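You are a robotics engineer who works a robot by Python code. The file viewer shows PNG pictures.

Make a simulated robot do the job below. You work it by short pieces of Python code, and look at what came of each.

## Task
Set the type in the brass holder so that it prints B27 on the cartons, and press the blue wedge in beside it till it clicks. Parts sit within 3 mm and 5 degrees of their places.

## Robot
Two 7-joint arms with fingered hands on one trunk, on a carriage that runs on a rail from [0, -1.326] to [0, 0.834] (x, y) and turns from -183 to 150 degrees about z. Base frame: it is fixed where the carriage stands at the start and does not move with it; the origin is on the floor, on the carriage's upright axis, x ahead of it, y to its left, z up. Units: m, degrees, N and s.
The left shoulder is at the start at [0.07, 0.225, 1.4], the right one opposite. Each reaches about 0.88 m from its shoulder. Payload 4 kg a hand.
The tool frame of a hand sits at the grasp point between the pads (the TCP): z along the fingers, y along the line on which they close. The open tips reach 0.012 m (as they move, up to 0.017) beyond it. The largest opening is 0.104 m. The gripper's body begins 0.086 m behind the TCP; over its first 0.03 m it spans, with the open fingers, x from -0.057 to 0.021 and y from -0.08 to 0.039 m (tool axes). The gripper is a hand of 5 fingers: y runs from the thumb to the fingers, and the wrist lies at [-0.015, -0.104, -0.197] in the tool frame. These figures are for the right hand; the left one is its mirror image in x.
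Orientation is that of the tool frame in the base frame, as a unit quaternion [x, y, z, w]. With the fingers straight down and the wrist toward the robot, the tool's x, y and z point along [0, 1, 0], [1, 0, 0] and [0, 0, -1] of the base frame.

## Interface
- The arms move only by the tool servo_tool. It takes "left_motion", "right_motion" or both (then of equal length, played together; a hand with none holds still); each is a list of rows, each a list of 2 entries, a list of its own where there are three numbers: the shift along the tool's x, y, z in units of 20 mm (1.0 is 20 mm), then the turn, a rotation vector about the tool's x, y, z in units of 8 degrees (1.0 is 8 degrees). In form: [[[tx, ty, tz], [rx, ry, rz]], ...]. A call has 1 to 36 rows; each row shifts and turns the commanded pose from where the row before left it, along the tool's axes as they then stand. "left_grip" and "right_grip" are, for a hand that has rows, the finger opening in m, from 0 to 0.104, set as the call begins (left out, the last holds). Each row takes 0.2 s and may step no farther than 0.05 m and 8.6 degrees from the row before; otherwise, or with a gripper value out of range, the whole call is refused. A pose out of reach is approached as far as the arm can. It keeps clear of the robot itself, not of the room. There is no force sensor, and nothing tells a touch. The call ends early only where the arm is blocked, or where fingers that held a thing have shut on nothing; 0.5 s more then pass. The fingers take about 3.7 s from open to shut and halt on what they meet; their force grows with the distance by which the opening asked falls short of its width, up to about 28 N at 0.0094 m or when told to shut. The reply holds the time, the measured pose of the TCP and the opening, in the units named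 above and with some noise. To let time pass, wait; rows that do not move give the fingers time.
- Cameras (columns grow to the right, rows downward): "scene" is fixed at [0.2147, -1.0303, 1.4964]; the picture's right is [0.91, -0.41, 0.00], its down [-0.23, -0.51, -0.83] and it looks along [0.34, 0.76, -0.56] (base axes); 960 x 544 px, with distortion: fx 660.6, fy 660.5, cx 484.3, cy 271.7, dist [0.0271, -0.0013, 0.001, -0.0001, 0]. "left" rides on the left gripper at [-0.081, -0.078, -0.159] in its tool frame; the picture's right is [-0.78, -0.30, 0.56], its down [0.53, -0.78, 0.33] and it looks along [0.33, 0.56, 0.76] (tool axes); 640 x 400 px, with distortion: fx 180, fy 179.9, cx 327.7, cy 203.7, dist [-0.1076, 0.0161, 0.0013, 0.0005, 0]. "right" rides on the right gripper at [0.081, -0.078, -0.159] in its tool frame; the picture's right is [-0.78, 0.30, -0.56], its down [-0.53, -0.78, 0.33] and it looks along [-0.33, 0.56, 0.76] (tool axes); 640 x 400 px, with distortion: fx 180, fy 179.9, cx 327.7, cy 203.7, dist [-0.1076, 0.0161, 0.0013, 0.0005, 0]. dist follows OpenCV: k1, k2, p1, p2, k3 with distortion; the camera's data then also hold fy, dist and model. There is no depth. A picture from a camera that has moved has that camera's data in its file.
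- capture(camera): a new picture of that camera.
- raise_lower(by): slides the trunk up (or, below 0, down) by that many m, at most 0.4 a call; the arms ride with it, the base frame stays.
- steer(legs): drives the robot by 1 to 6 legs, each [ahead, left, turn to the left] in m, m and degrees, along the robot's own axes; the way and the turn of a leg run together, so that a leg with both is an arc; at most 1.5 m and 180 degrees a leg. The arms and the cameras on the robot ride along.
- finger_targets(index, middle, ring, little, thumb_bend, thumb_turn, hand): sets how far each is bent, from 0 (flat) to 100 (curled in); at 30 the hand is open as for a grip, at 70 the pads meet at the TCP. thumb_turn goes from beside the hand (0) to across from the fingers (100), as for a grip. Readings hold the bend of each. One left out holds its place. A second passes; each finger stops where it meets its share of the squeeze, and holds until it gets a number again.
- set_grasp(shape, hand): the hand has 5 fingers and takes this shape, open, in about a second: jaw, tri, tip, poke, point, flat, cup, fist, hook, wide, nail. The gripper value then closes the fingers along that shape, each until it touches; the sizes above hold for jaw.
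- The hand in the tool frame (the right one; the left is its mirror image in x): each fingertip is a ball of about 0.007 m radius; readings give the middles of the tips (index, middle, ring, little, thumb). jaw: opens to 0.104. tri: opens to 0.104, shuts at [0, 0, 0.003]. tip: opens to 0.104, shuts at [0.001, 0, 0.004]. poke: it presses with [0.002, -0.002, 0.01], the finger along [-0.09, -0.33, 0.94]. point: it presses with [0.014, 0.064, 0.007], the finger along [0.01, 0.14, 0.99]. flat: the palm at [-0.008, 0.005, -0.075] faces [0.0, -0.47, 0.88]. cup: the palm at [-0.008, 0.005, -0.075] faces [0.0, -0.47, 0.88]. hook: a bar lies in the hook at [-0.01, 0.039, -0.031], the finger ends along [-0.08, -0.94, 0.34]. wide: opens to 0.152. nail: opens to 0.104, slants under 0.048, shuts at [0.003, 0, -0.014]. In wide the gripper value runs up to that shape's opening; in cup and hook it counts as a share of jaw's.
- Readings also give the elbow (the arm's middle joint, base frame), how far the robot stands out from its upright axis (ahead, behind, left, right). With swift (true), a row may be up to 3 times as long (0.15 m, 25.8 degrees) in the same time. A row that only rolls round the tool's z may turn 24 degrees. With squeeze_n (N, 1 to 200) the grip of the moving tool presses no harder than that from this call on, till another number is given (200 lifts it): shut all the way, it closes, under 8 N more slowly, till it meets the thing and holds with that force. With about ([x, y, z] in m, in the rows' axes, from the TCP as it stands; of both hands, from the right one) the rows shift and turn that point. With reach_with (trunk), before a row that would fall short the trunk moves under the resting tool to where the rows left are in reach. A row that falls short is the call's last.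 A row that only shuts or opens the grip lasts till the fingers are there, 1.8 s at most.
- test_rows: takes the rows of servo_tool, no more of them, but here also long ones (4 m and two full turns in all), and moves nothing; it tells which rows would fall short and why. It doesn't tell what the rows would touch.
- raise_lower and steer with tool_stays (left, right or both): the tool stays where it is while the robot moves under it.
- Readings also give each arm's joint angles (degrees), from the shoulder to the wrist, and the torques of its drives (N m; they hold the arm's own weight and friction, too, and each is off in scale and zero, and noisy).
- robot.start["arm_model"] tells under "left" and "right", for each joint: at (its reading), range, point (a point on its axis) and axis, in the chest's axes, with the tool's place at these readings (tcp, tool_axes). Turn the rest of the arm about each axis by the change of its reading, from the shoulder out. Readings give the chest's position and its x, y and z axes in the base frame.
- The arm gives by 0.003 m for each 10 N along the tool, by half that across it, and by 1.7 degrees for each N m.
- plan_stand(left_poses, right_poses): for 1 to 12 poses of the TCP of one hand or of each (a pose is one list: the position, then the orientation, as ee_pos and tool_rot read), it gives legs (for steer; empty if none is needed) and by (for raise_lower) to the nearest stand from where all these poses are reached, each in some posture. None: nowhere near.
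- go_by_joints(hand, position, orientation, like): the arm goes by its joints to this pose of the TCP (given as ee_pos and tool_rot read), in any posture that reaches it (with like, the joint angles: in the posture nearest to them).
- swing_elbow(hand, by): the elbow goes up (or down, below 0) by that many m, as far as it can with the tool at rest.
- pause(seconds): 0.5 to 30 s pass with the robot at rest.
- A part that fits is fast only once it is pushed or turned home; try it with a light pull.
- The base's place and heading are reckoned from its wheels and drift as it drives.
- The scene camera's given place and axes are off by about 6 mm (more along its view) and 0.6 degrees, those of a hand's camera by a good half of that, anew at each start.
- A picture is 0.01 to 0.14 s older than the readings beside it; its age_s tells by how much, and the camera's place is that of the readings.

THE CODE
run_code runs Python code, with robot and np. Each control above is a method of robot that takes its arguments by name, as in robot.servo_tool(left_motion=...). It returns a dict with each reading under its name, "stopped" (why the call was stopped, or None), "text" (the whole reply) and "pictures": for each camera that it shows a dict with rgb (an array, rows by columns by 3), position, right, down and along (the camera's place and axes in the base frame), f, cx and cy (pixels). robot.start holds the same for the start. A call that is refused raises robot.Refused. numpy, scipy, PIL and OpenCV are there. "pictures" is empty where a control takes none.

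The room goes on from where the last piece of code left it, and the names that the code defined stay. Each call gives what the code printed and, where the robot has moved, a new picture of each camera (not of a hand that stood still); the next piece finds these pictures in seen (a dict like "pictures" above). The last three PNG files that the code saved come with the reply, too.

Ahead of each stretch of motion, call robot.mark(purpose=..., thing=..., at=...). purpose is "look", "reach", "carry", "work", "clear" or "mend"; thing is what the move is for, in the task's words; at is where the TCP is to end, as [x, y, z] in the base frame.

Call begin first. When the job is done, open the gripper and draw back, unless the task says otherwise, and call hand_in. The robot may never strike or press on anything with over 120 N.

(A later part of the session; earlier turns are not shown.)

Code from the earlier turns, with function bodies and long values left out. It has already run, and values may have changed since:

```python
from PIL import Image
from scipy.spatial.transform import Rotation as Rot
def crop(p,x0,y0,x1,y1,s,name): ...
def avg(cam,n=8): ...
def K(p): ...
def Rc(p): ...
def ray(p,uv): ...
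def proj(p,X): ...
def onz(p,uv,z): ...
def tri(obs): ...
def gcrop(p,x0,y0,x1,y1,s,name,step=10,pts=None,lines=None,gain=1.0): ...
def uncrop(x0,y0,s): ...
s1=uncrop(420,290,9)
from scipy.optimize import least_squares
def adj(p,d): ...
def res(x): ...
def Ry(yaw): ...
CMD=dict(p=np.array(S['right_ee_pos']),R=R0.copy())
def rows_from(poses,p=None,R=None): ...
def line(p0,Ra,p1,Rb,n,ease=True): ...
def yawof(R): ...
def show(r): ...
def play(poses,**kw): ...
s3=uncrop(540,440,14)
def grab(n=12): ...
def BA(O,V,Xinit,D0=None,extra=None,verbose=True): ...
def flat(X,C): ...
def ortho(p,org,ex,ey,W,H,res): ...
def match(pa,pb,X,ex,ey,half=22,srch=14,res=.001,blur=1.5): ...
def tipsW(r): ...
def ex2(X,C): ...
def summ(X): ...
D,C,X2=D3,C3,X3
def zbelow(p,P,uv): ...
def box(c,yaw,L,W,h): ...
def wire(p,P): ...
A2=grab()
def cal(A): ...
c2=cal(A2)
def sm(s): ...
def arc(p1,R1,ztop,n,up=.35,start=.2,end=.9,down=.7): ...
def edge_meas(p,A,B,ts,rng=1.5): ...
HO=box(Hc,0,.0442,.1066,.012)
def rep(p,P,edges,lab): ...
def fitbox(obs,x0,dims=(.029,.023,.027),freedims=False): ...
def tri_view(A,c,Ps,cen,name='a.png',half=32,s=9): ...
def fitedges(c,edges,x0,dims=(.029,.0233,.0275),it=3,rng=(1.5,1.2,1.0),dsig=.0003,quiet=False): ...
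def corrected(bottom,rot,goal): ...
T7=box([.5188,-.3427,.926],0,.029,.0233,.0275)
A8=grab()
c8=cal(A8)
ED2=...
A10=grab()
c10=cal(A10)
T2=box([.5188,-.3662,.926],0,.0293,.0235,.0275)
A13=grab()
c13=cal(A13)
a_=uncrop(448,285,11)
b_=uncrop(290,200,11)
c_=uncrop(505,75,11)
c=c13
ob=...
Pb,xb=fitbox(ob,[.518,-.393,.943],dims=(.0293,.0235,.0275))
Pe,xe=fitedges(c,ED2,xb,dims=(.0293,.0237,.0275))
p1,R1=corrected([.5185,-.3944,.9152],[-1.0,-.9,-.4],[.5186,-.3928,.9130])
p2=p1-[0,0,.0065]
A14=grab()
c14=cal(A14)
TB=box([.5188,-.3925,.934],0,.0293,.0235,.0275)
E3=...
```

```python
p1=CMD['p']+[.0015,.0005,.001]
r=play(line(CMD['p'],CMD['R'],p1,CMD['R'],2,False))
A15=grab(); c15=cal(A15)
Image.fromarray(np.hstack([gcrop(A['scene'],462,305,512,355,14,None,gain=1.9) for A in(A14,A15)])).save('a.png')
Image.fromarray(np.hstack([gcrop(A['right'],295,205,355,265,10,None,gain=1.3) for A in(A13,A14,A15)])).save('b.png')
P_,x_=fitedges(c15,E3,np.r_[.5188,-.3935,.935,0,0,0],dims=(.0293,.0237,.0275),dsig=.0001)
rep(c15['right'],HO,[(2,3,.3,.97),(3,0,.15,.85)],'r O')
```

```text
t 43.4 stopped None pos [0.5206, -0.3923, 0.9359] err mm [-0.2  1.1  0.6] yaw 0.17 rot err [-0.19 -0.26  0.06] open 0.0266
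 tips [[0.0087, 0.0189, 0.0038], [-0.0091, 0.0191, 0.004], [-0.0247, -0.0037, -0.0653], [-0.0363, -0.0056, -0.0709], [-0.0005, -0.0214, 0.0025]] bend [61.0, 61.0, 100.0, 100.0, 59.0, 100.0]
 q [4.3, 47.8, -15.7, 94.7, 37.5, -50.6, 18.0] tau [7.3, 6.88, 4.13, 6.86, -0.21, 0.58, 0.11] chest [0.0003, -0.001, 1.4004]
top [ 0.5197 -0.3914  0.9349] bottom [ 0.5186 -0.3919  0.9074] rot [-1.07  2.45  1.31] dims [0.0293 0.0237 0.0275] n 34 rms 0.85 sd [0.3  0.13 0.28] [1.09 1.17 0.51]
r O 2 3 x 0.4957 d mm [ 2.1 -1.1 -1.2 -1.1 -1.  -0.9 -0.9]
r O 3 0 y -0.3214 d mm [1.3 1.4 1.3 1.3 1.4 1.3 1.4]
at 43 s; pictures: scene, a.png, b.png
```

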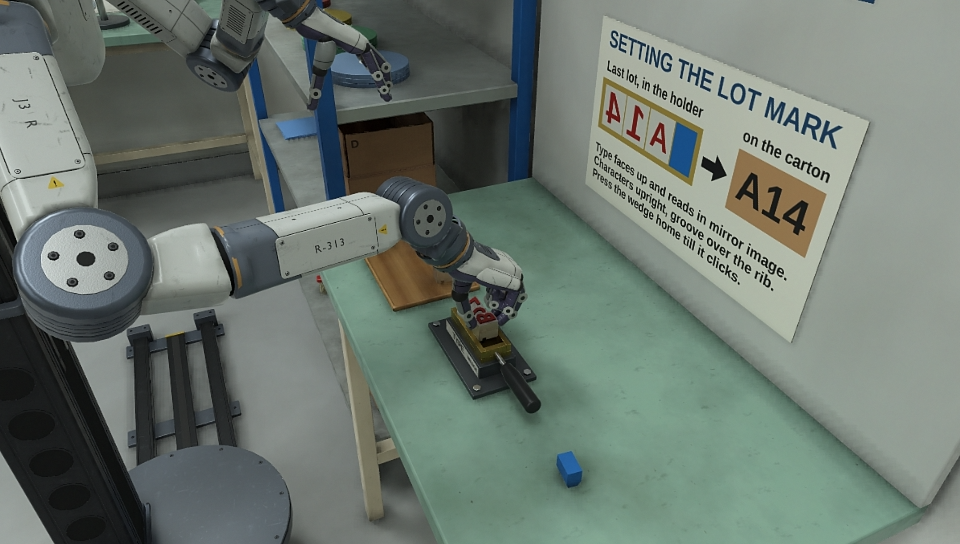

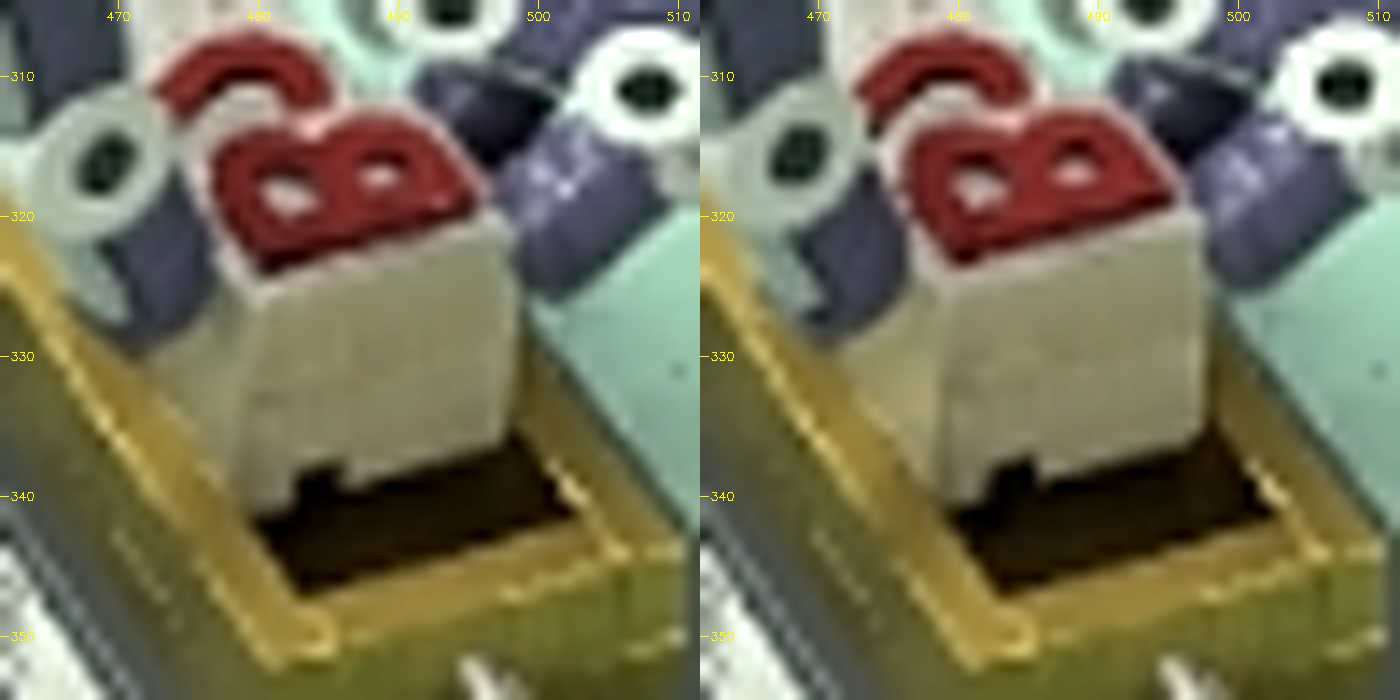

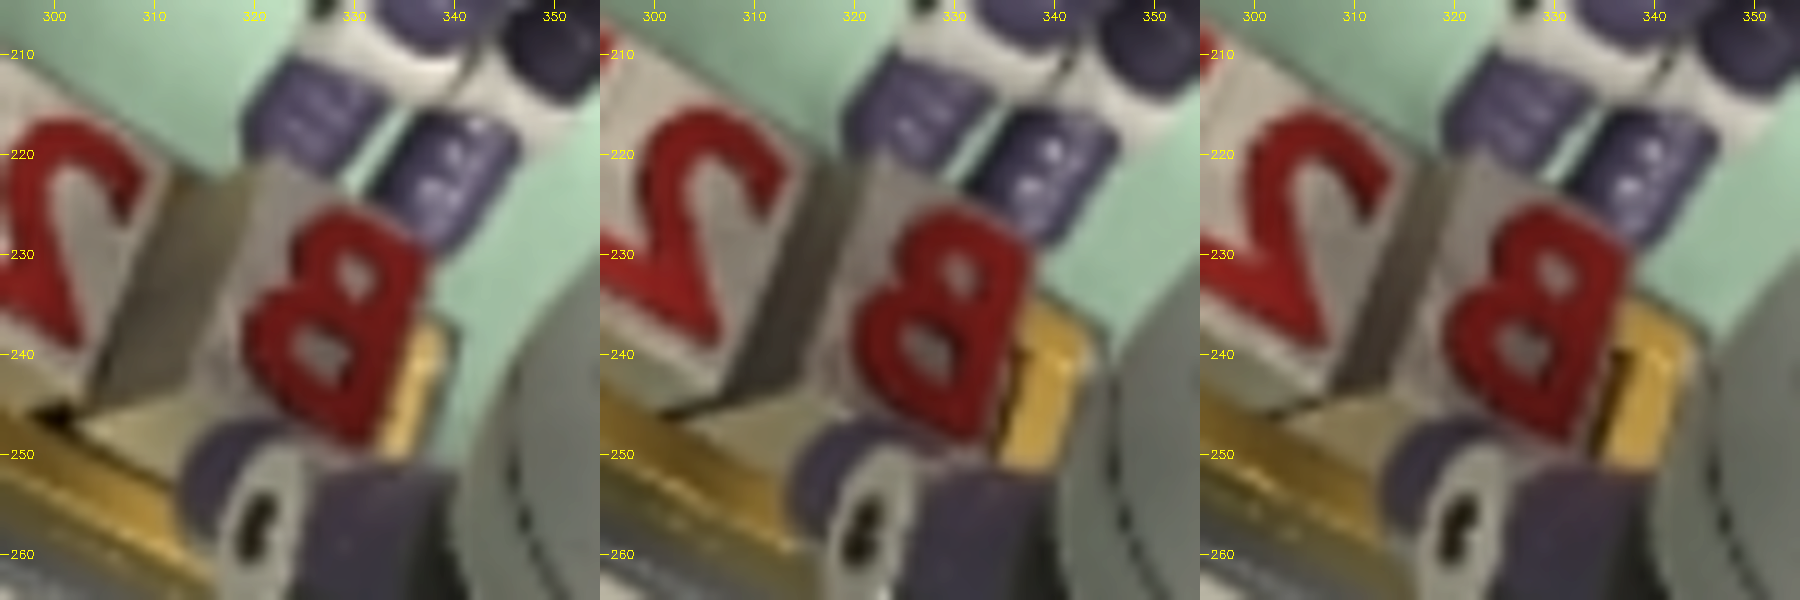

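```python
p1=CMD['p']+[-.0003,.001,-.0075]
p2=p1+[-.0002,.0027,-.002]
r=play(line(CMD['p'],CMD['R'],p1,CMD['R'],4,False)+line(p1,CMD['R'],p2,CMD['R'],2,False))
A16=grab(); c16=cal(A16)
TB=box([.5188,-.3897,.926],0,.0293,.0235,.0275)
tri_view(A16,c16,[TB],TB.mean(0)); tri_view(A16,c16,[],TB.mean(0),'b.png')
```

```text
t 45.0 stopped None pos [0.5221, -0.3907, 0.927] err mm [ 1.8 -1.   1.2] yaw 0.17 rot err [-0.27 -0.17  0.06] open 0.0267
 tips [[0.0087, 0.0189, 0.0038], [-0.0089, 0.019, 0.0027], [-0.0247, -0.0037, -0.0653], [-0.0363, -0.0056, -0.0709], [-0.0005, -0.0214, 0.0025]] bend [61.0, 61.0, 100.0, 100.0, 59.0, 100.0]
 q [4.4, 46.9, -16.2, 93.6, 36.6, -49.8, 17.8] tau [7.31, 6.1, 3.57, 6.57, -0.09, 0.84, 0.09] chest [-0.0001, -0.0008, 1.4014]
at 45 s; pictures: scene, right, a.png, b.png
```

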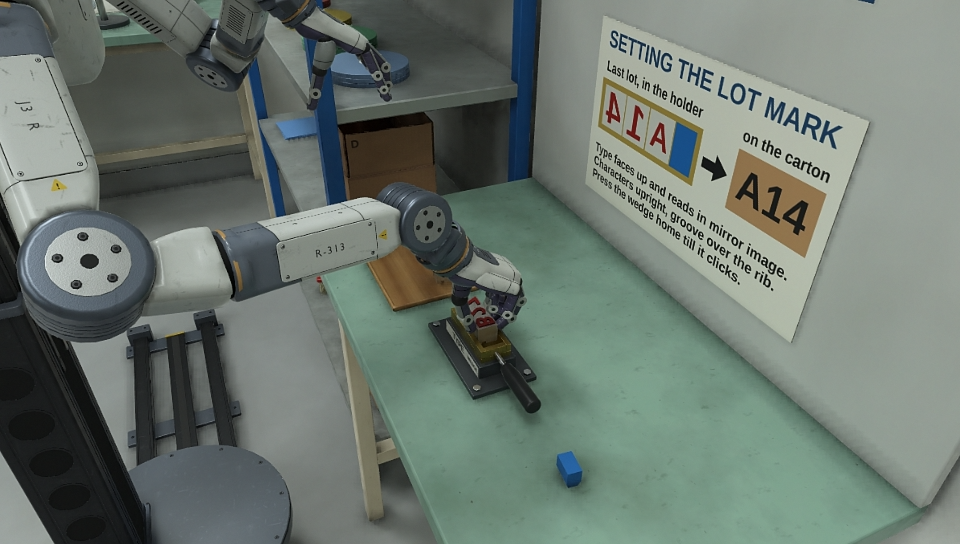

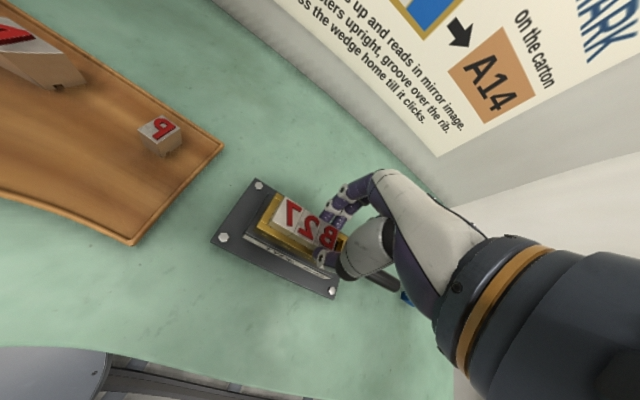

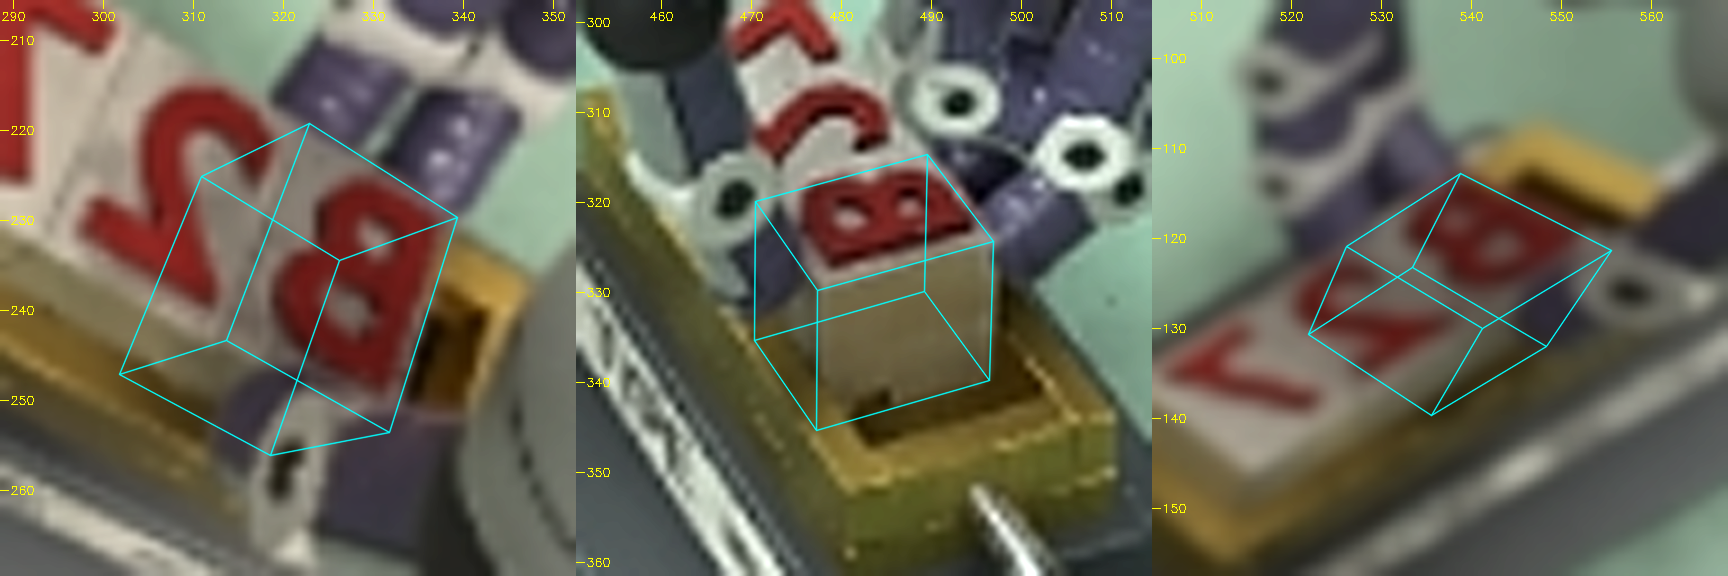

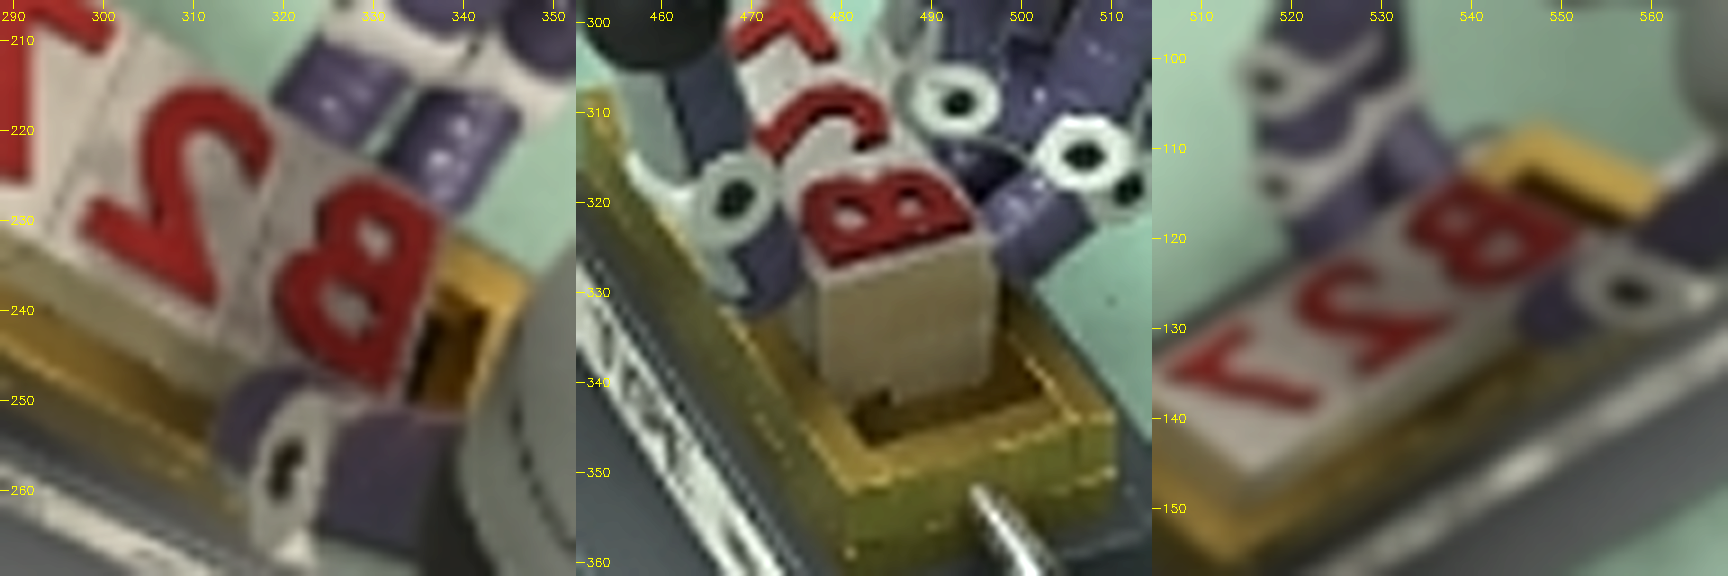

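```python
ZT=.8614
def wedge(c,R,L,W,H,ch,cw):
    R=Rot.from_euler('z',R,degrees=True).as_matrix() if np.ndim(R)==0 else R
    q=lambda w,z:[[L/2,w/2,z],[L/2,-w/2,z],[-L/2,-w/2,z],[-L/2,w/2,z]]
    return np.array(c)+np.array(q(W,0)+q(W,-H+ch)+q(W-2*cw,-H))@R.T
ob=[(2,s3(243,203)),(3,s3(440,150)),(0,s3(596,428)),(1,s3(388,488)),(5,s3(367,612)),(9,s3(398,672)),(8,s3(530,640)),(4,s3(575,585)),(6,s3(228,345))]
def f(x):
    P=wedge([x[0],x[1],ZT+x[5]],np.degrees(x[2]),*x[3:8]); return np.concatenate([proj(C['s0'],P[i])-uv for i,uv in ob])
s=least_squares(f,[.522,-.62,np.radians(-97),.029,.018,.025,.005,.003],x_scale=1e-3); print(s.x,np.degrees(s.x[2]),s.fun.round(1))
xw=s.x; PW=wedge([xw[0],xw[1],ZT+xw[5]],np.degrees(xw[2]),*xw[3:8])
ims=[]
for A,c in((A2,c2),(A13,c13),(A8,c8)):
    q=proj(c['right'],PW.mean(0)).round().astype(int); ims.append(gcrop(A['right'],q[0]-18,q[1]-18,q[0]+18,q[1]+18,14,None,lines=wire(c['right'],PW),pts=proj(c['right'],PW[8:])))
Image.fromarray(np.hstack(ims)).save('a.png')
gcrop(A16['scene'],548,445,590,493,20,'b.png',pts=proj(C['s0'],PW),gain=1.7)
gcrop(A16['right'],320,225,355,260,22,'c.png',gain=2.5)
```

```text
[ 0.5229 -0.6181 -1.6986  0.03    0.0181  0.0247  0.0071  0.0032] -97.32428023374807 [ 0.  -0.1  0.3  0.2 -0.2  0.2 -0.1 -0.3  0.2  1.   0.   0.1 -0.  -0.1 -0.1 -0.8  0.  -0.2]
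at 45 s; pictures: a.png, b.png, c.png
```

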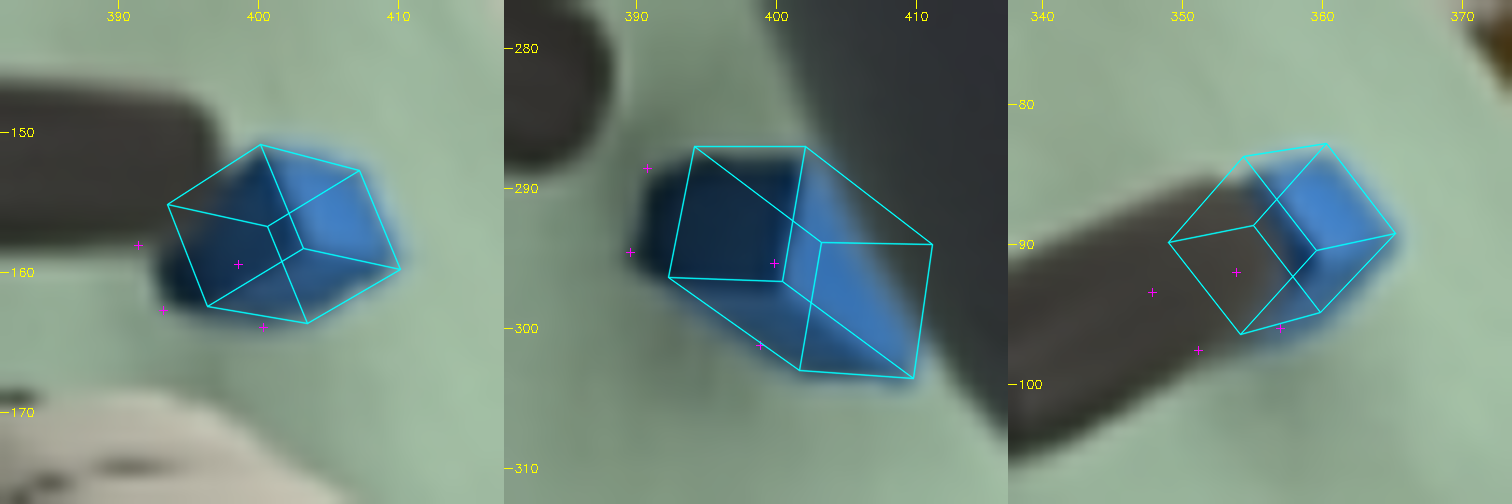

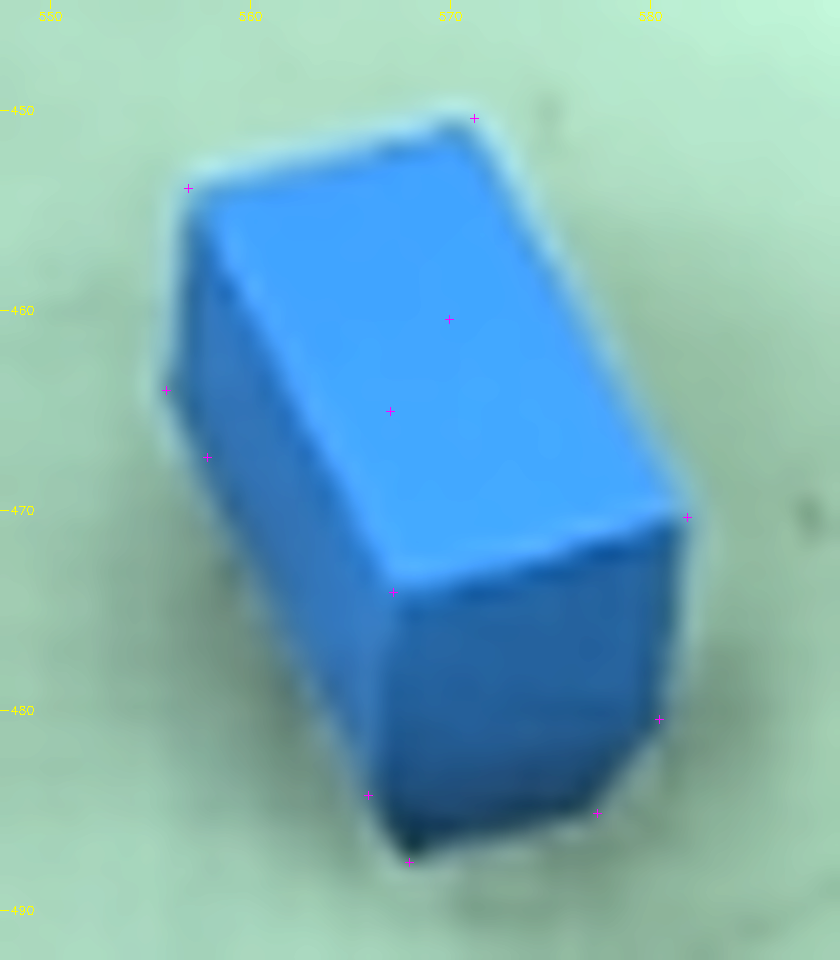

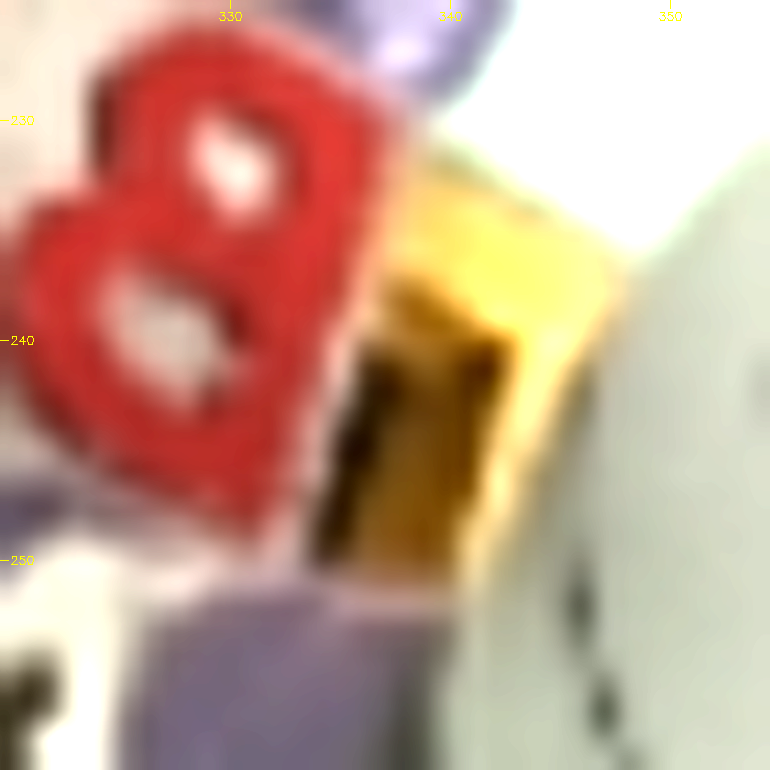

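```python
print('handle end',tri([(C['s0'],s1(1020,1055)),(c2['right'],(396.5,153.5)),(C['r0'],(345,208.5))]))
robot.mark(purpose='clear',thing='type B',at=[.520,-.39,.955])
p0=CMD['p'].copy()
r=play([(p0,CMD['R'])]*3+[(p0+[0,0,z],CMD['R']) for z in(.001,.007,.019,.030)],right_grip=.042)
robot.mark(purpose='reach',thing='blue wedge',at=[.5226,-.6185,.8855])
r=robot.set_grasp(shape='tip',hand='right'); show(r)
ps=arc([.5222,-.6185,.915],Ry(-97.3),.965,16,up=.2,start=0,end=.95,down=.6)
print(robot.test_rows(right_motion=rows_from(ps))['text'][:200])
print(max(np.linalg.norm(k[1])*8 for k in rows_from(ps)))
```

```text
handle end (array([ 0.5165, -0.5381,  0.905 ]), [array([-0.6, -1.3]), array([-1.2, -0.8]), array([0.4, 1. ])])
t 47.4 stopped None pos [0.5211, -0.3886, 0.957] err mm [0.8 1.1 1.2] yaw 0.17 rot err [-0.27 -0.34  0.06] open 0.0434
 tips [[0.0089, 0.0279, 0.0038], [-0.009, 0.0271, 0.0044], [-0.0253, -0.0074, -0.0558], [-0.0366, -0.0092, -0.0617], [-0.0013, -0.0294, 0.0036]] bend [54.0, 54.0, 95.0, 96.0, 53.0, 100.0]
 q [4.5, 49.1, -14.8, 97.8, 37.9, -53.4, 19.3] tau [7.18, 7.17, 4.41, 6.08, -0.14, 0.68, 0.06] chest [0.0, -0.0006, 1.4014]
t 48.3 stopped None pos [0.5211, -0.3886, 0.9567] err mm [0.8 1.1 0.9] yaw 0.17 rot err [-0.27 -0.17  0.06] open 0.0905
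 tips [[0.0001, 0.0582, 0.0027], [-0.0095, -0.0047, -0.043], [-0.0253, -0.0074, -0.0558], [-0.0366, -0.0092, -0.0617], [-0.0007, -0.0575, 0.0022]] bend [31.0, 91.0, 95.0, 96.0, 35.0, 98.0]
 q [4.5, 49.1, -14.8, 97.7, 38.0, -53.4, 19.3] tau [6.98, 6.88, 4.41, 6.23, -0.26, 0.73, 0.06] chest [0.0001, -0.0006, 1.4014]
every row is in reach
right fingertips at the last pose, as now bent (base frame): [[0.515, -0.676, 0.913], [0.514, -0.612, 0.96], [0.499, -0.608, 0.971], [0.487, -0.604, 0.977], [0.53, -0.56, 0.914]]
8.002674130904856
at 49 s; pictures: scene, right
```

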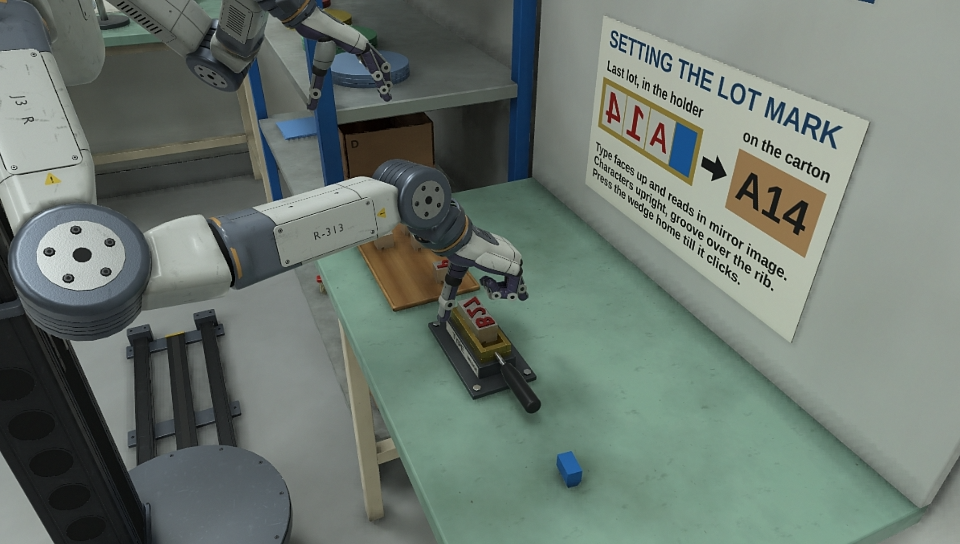

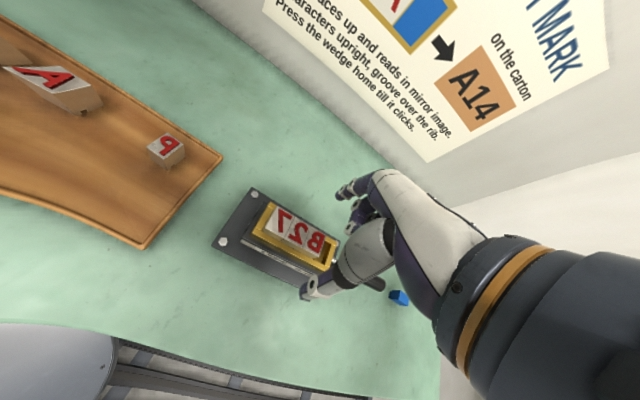

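```python
A17=grab(); c17=cal(A17)
r=play(ps,right_grip=.044)
A18=grab(); c18=cal(A18)
gcrop(A18['right'],285,195,355,280,10,'a.png',lines=wire(c18['right'],PW),pts=proj(c18['right'],np.r_[PW[8:],tipsW(r)]),gain=1.3)
tri_view(A17,c17,[T7,T2,TB],TB.mean(0),'b.png',half=40,s=7); tri_view(A17,c17,[],TB.mean(0),'c.png',half=40,s=7)
```

```text
t 59.4 stopped None pos [0.5233, -0.6185, 0.9151] err mm [1.1 0.  0.1] yaw -97.22 rot err [0.35 0.09 0.08] open 0.0434
 tips [[-0.0013, 0.0286, 0.0035], [-0.0091, -0.0033, -0.0463], [-0.0253, -0.0074, -0.0558], [-0.0366, -0.0092, -0.0617], [0.0001, -0.0305, 0.0029]] bend [52.0, 93.0, 95.0, 96.0, 53.0, 100.0]
 q [27.9, 32.1, -0.7, 53.3, -8.3, -80.1, 83.9] tau [10.12, 6.37, 0.8, 7.19, -0.92, 0.21, 0.1] chest [0.0, -0.0006, 1.4014]
at 59 s; pictures: scene, right, a.png, b.png, c.png
```

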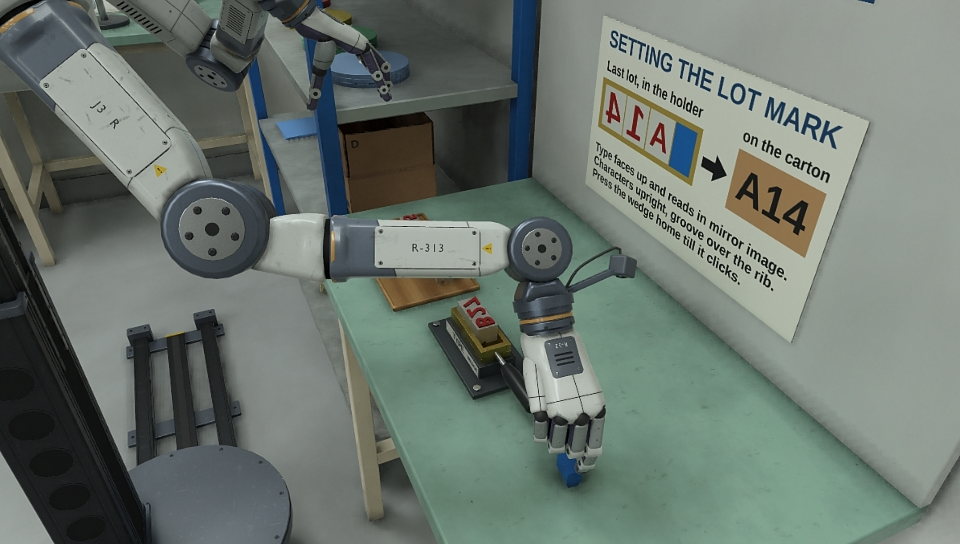

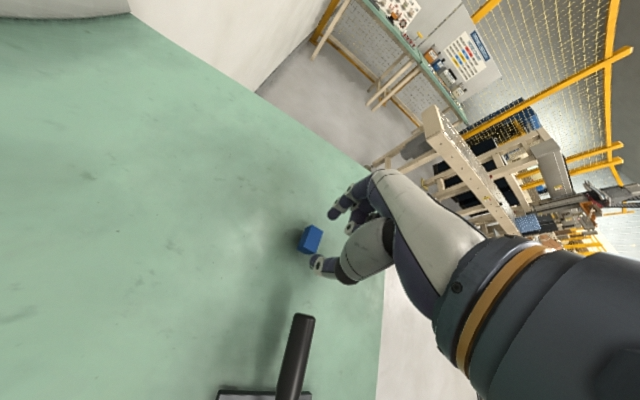

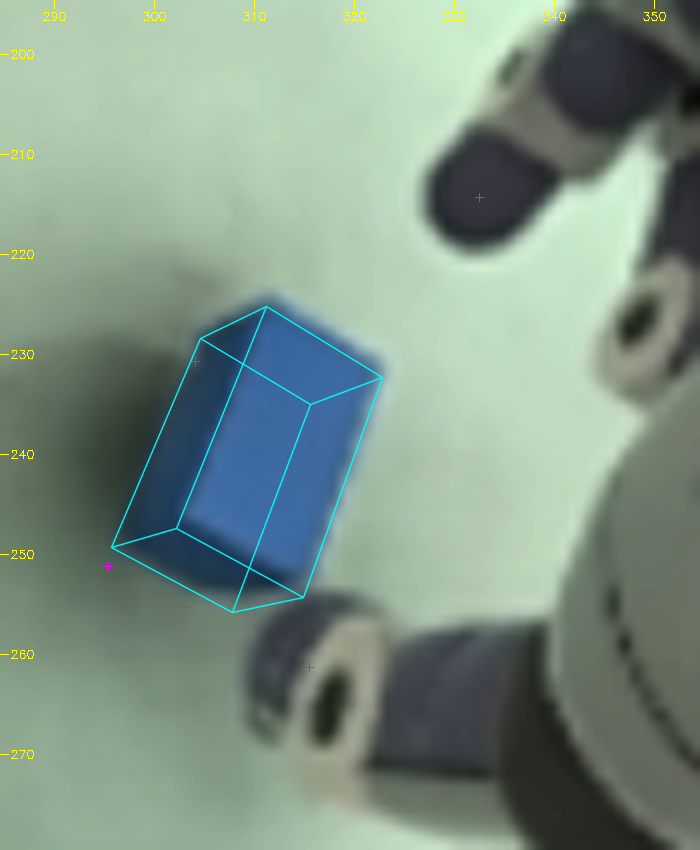

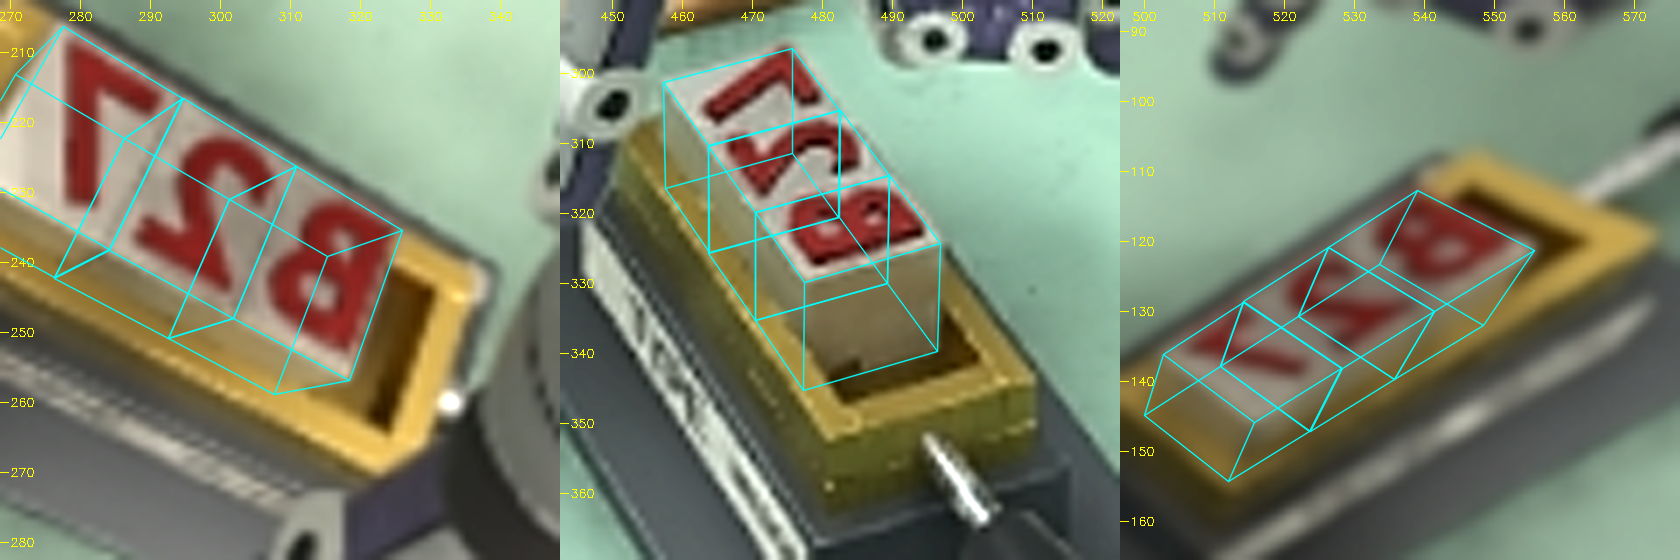

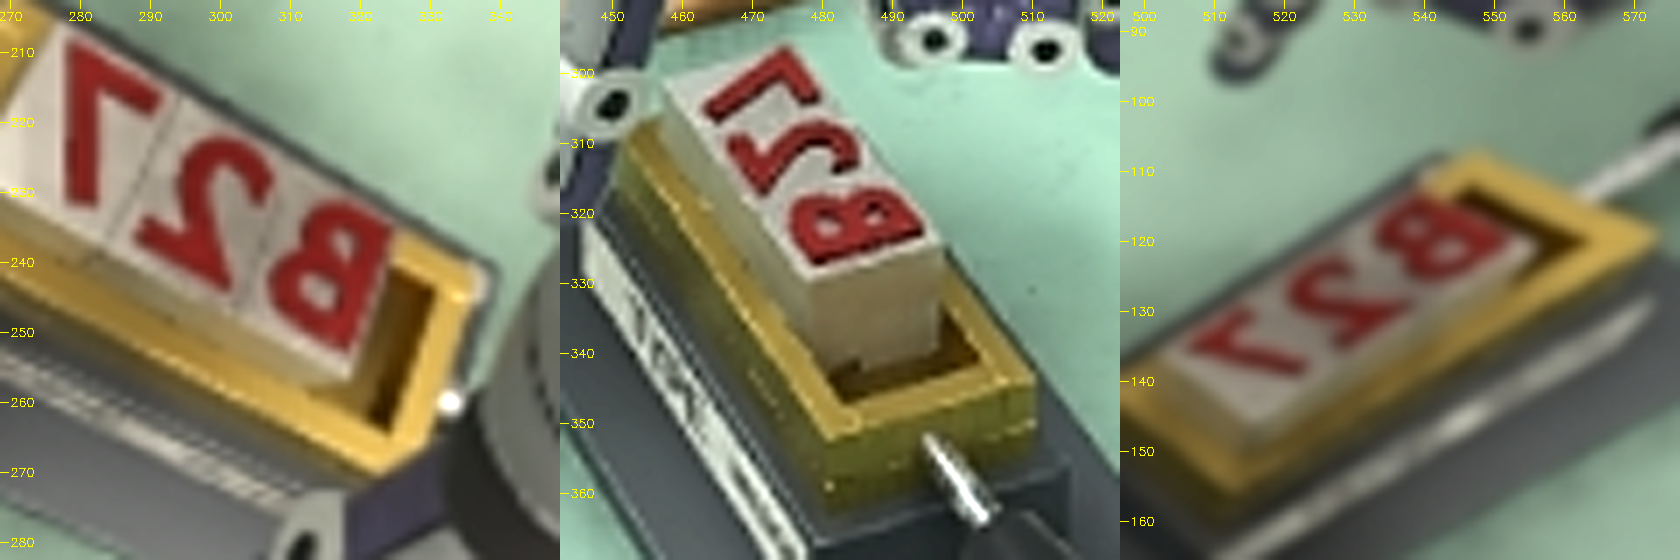

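```python
tgt=np.array([.5222,-.6200,.8852])
r=play(line(CMD['p'],CMD['R'],tgt,CMD['R'],5))
r=play([(tgt,CMD['R'])]*5,right_grip=0.0,squeeze_n=12)
A19=grab(); c19=cal(A19)
gcrop(A19['right'],285,195,355,280,10,'a.png',lines=wire(c19['right'],PW),pts=proj(c19['right'],np.r_[PW[8:],tipsW(r)]),gain=1.5)
gcrop(A19['scene'],540,435,600,495,12,'b.png',pts=proj(C['s0'],PW),gain=1.7)
```

```text
t 60.8 stopped None pos [0.5222, -0.6195, 0.8852] err mm [0.  0.5 0. ] yaw -97.22 rot err [0.36 0.21 0.08] open 0.0434
 tips [[-0.0013, 0.0286, 0.0035], [-0.0091, -0.0033, -0.0463], [-0.0253, -0.0074, -0.0558], [-0.0366, -0.0092, -0.0617], [0.0001, -0.0305, 0.0029]] bend [52.0, 93.0, 95.0, 96.0, 53.0, 100.0]
 q [29.6, 30.8, -1.6, 45.9, -9.7, -74.4, 85.7] tau [10.77, 6.39, 0.26, 7.7, -1.0, 0.16, 0.11] chest [0.0001, -0.0006, 1.4014]
t 63.1 stopped None pos [0.5223, -0.6195, 0.8853] err mm [0.1 0.5 0.1] yaw -97.22 rot err [0.35 0.09 0.08] open 0.0231
 tips [[-0.0003, 0.0177, 0.0047], [-0.0087, -0.0026, -0.0577], [-0.0243, -0.006, -0.0645], [-0.0359, -0.0063, -0.0706], [-0.0004, -0.0218, 0.0031]] bend [61.0, 100.0, 100.0, 100.0, 60.0, 100.0]
 q [29.6, 30.8, -1.6, 46.0, -9.7, -74.5, 85.7] tau [10.89, 6.6, 0.24, 7.54, -0.95, 0.11, 0.09] chest [0.0001, -0.0006, 1.4014]
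at 63 s; pictures: scene, right, a.png, b.png
```

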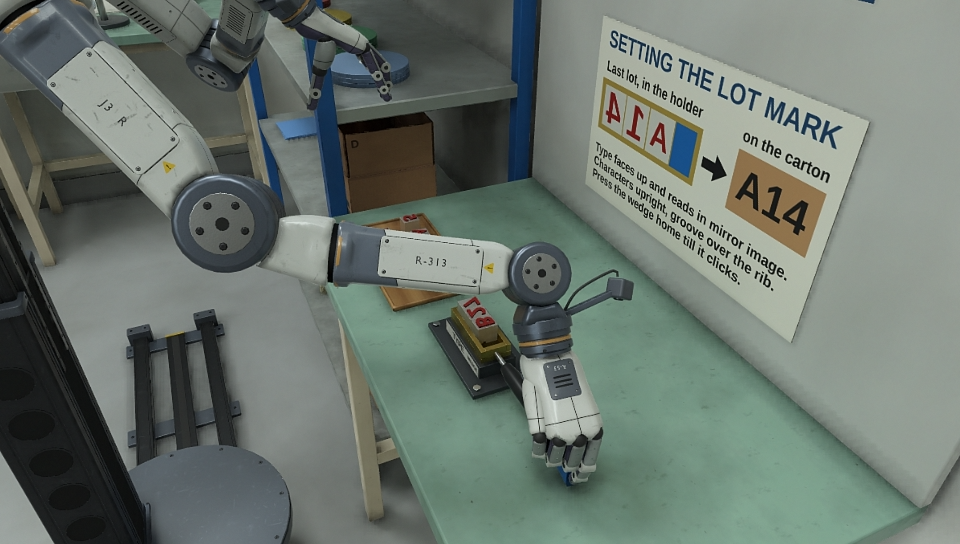

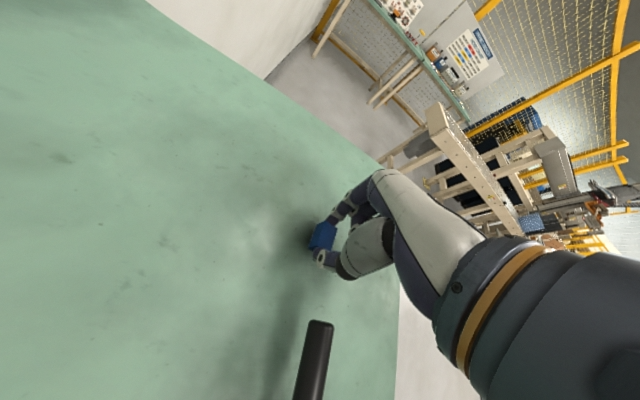

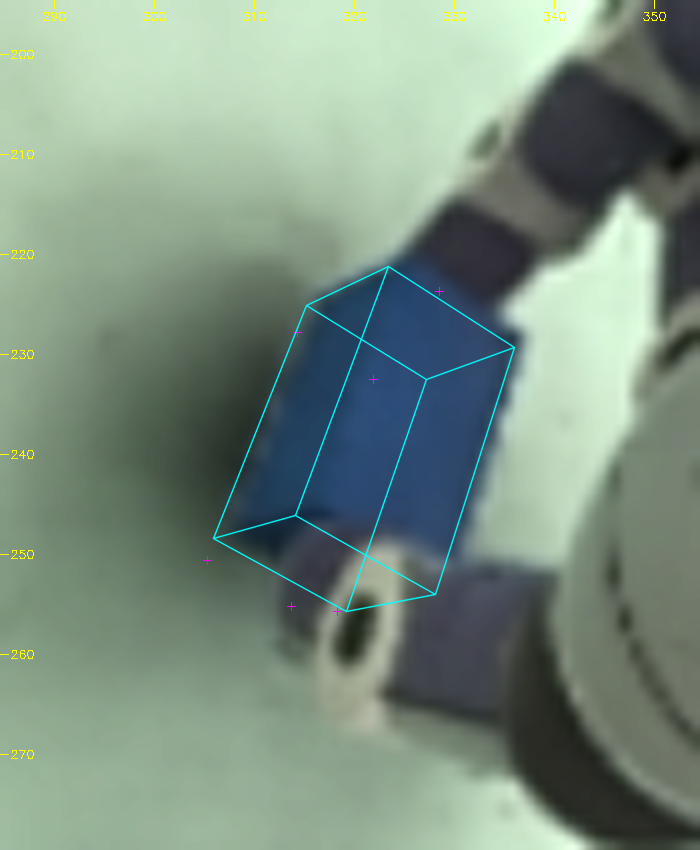

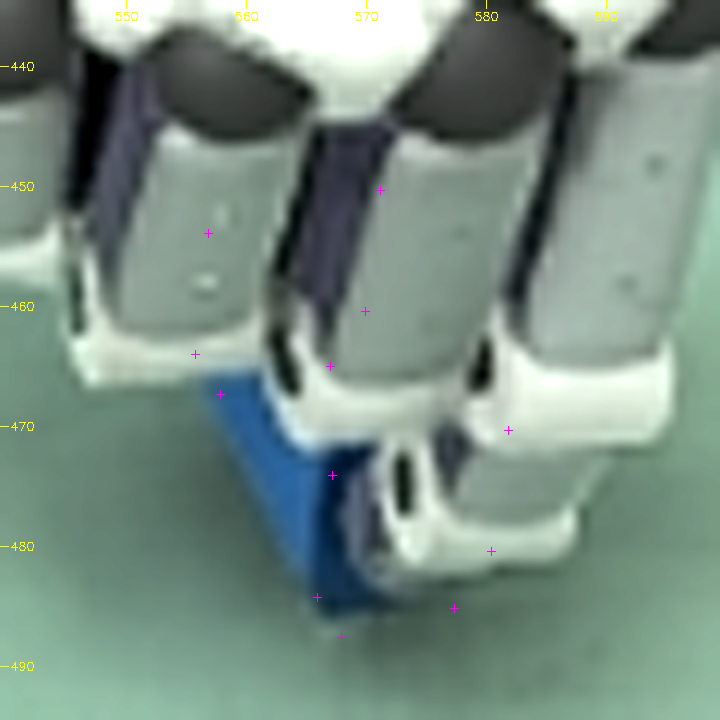

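```python
robot.mark(purpose='carry',thing='blue wedge',at=[.5205,-.412,.93])
ps=arc([.5205,-.4122,.953],Ry(0),.965,20,up=.28,start=.15,end=1.0,down=.75)
print(max(np.linalg.norm(k[1])*8 for k in rows_from(ps)))
r=play(ps)
A20=grab(); c20=cal(A20)
gcrop(A20['right'],290,200,370,280,11,'a.png',gain=1.5)
gcrop(A20['scene'],455,285,535,365,11,'b.png',gain=1.7)
gcrop(A20['left'],520,70,600,150,11,'c.png',gain=1.5)
```

```text
7.149460614695696
t 67.5 stopped None pos [0.5207, -0.4112, 0.9533] err mm [0.2 1.  0.3] yaw -0.32 rot err [-0.16  0.16 -0.32] open 0.0231
 tips [[-0.0003, 0.0177, 0.0047], [-0.0087, -0.0021, -0.0584], [-0.0253, -0.0054, -0.065], [-0.0372, -0.005, -0.0702], [-0.0004, -0.0218, 0.0031]] bend [61.0, 100.0, 100.0, 100.0, 60.0, 100.0]
 q [3.4, 50.0, -13.1, 95.8, 39.2, -51.5, 16.8] tau [7.0, 7.63, 4.55, 5.92, -0.14, 0.8, 0.05] chest [0.0002, -0.0007, 1.4015]
at 68 s; pictures: scene, right, a.png, b.png, c.png
```

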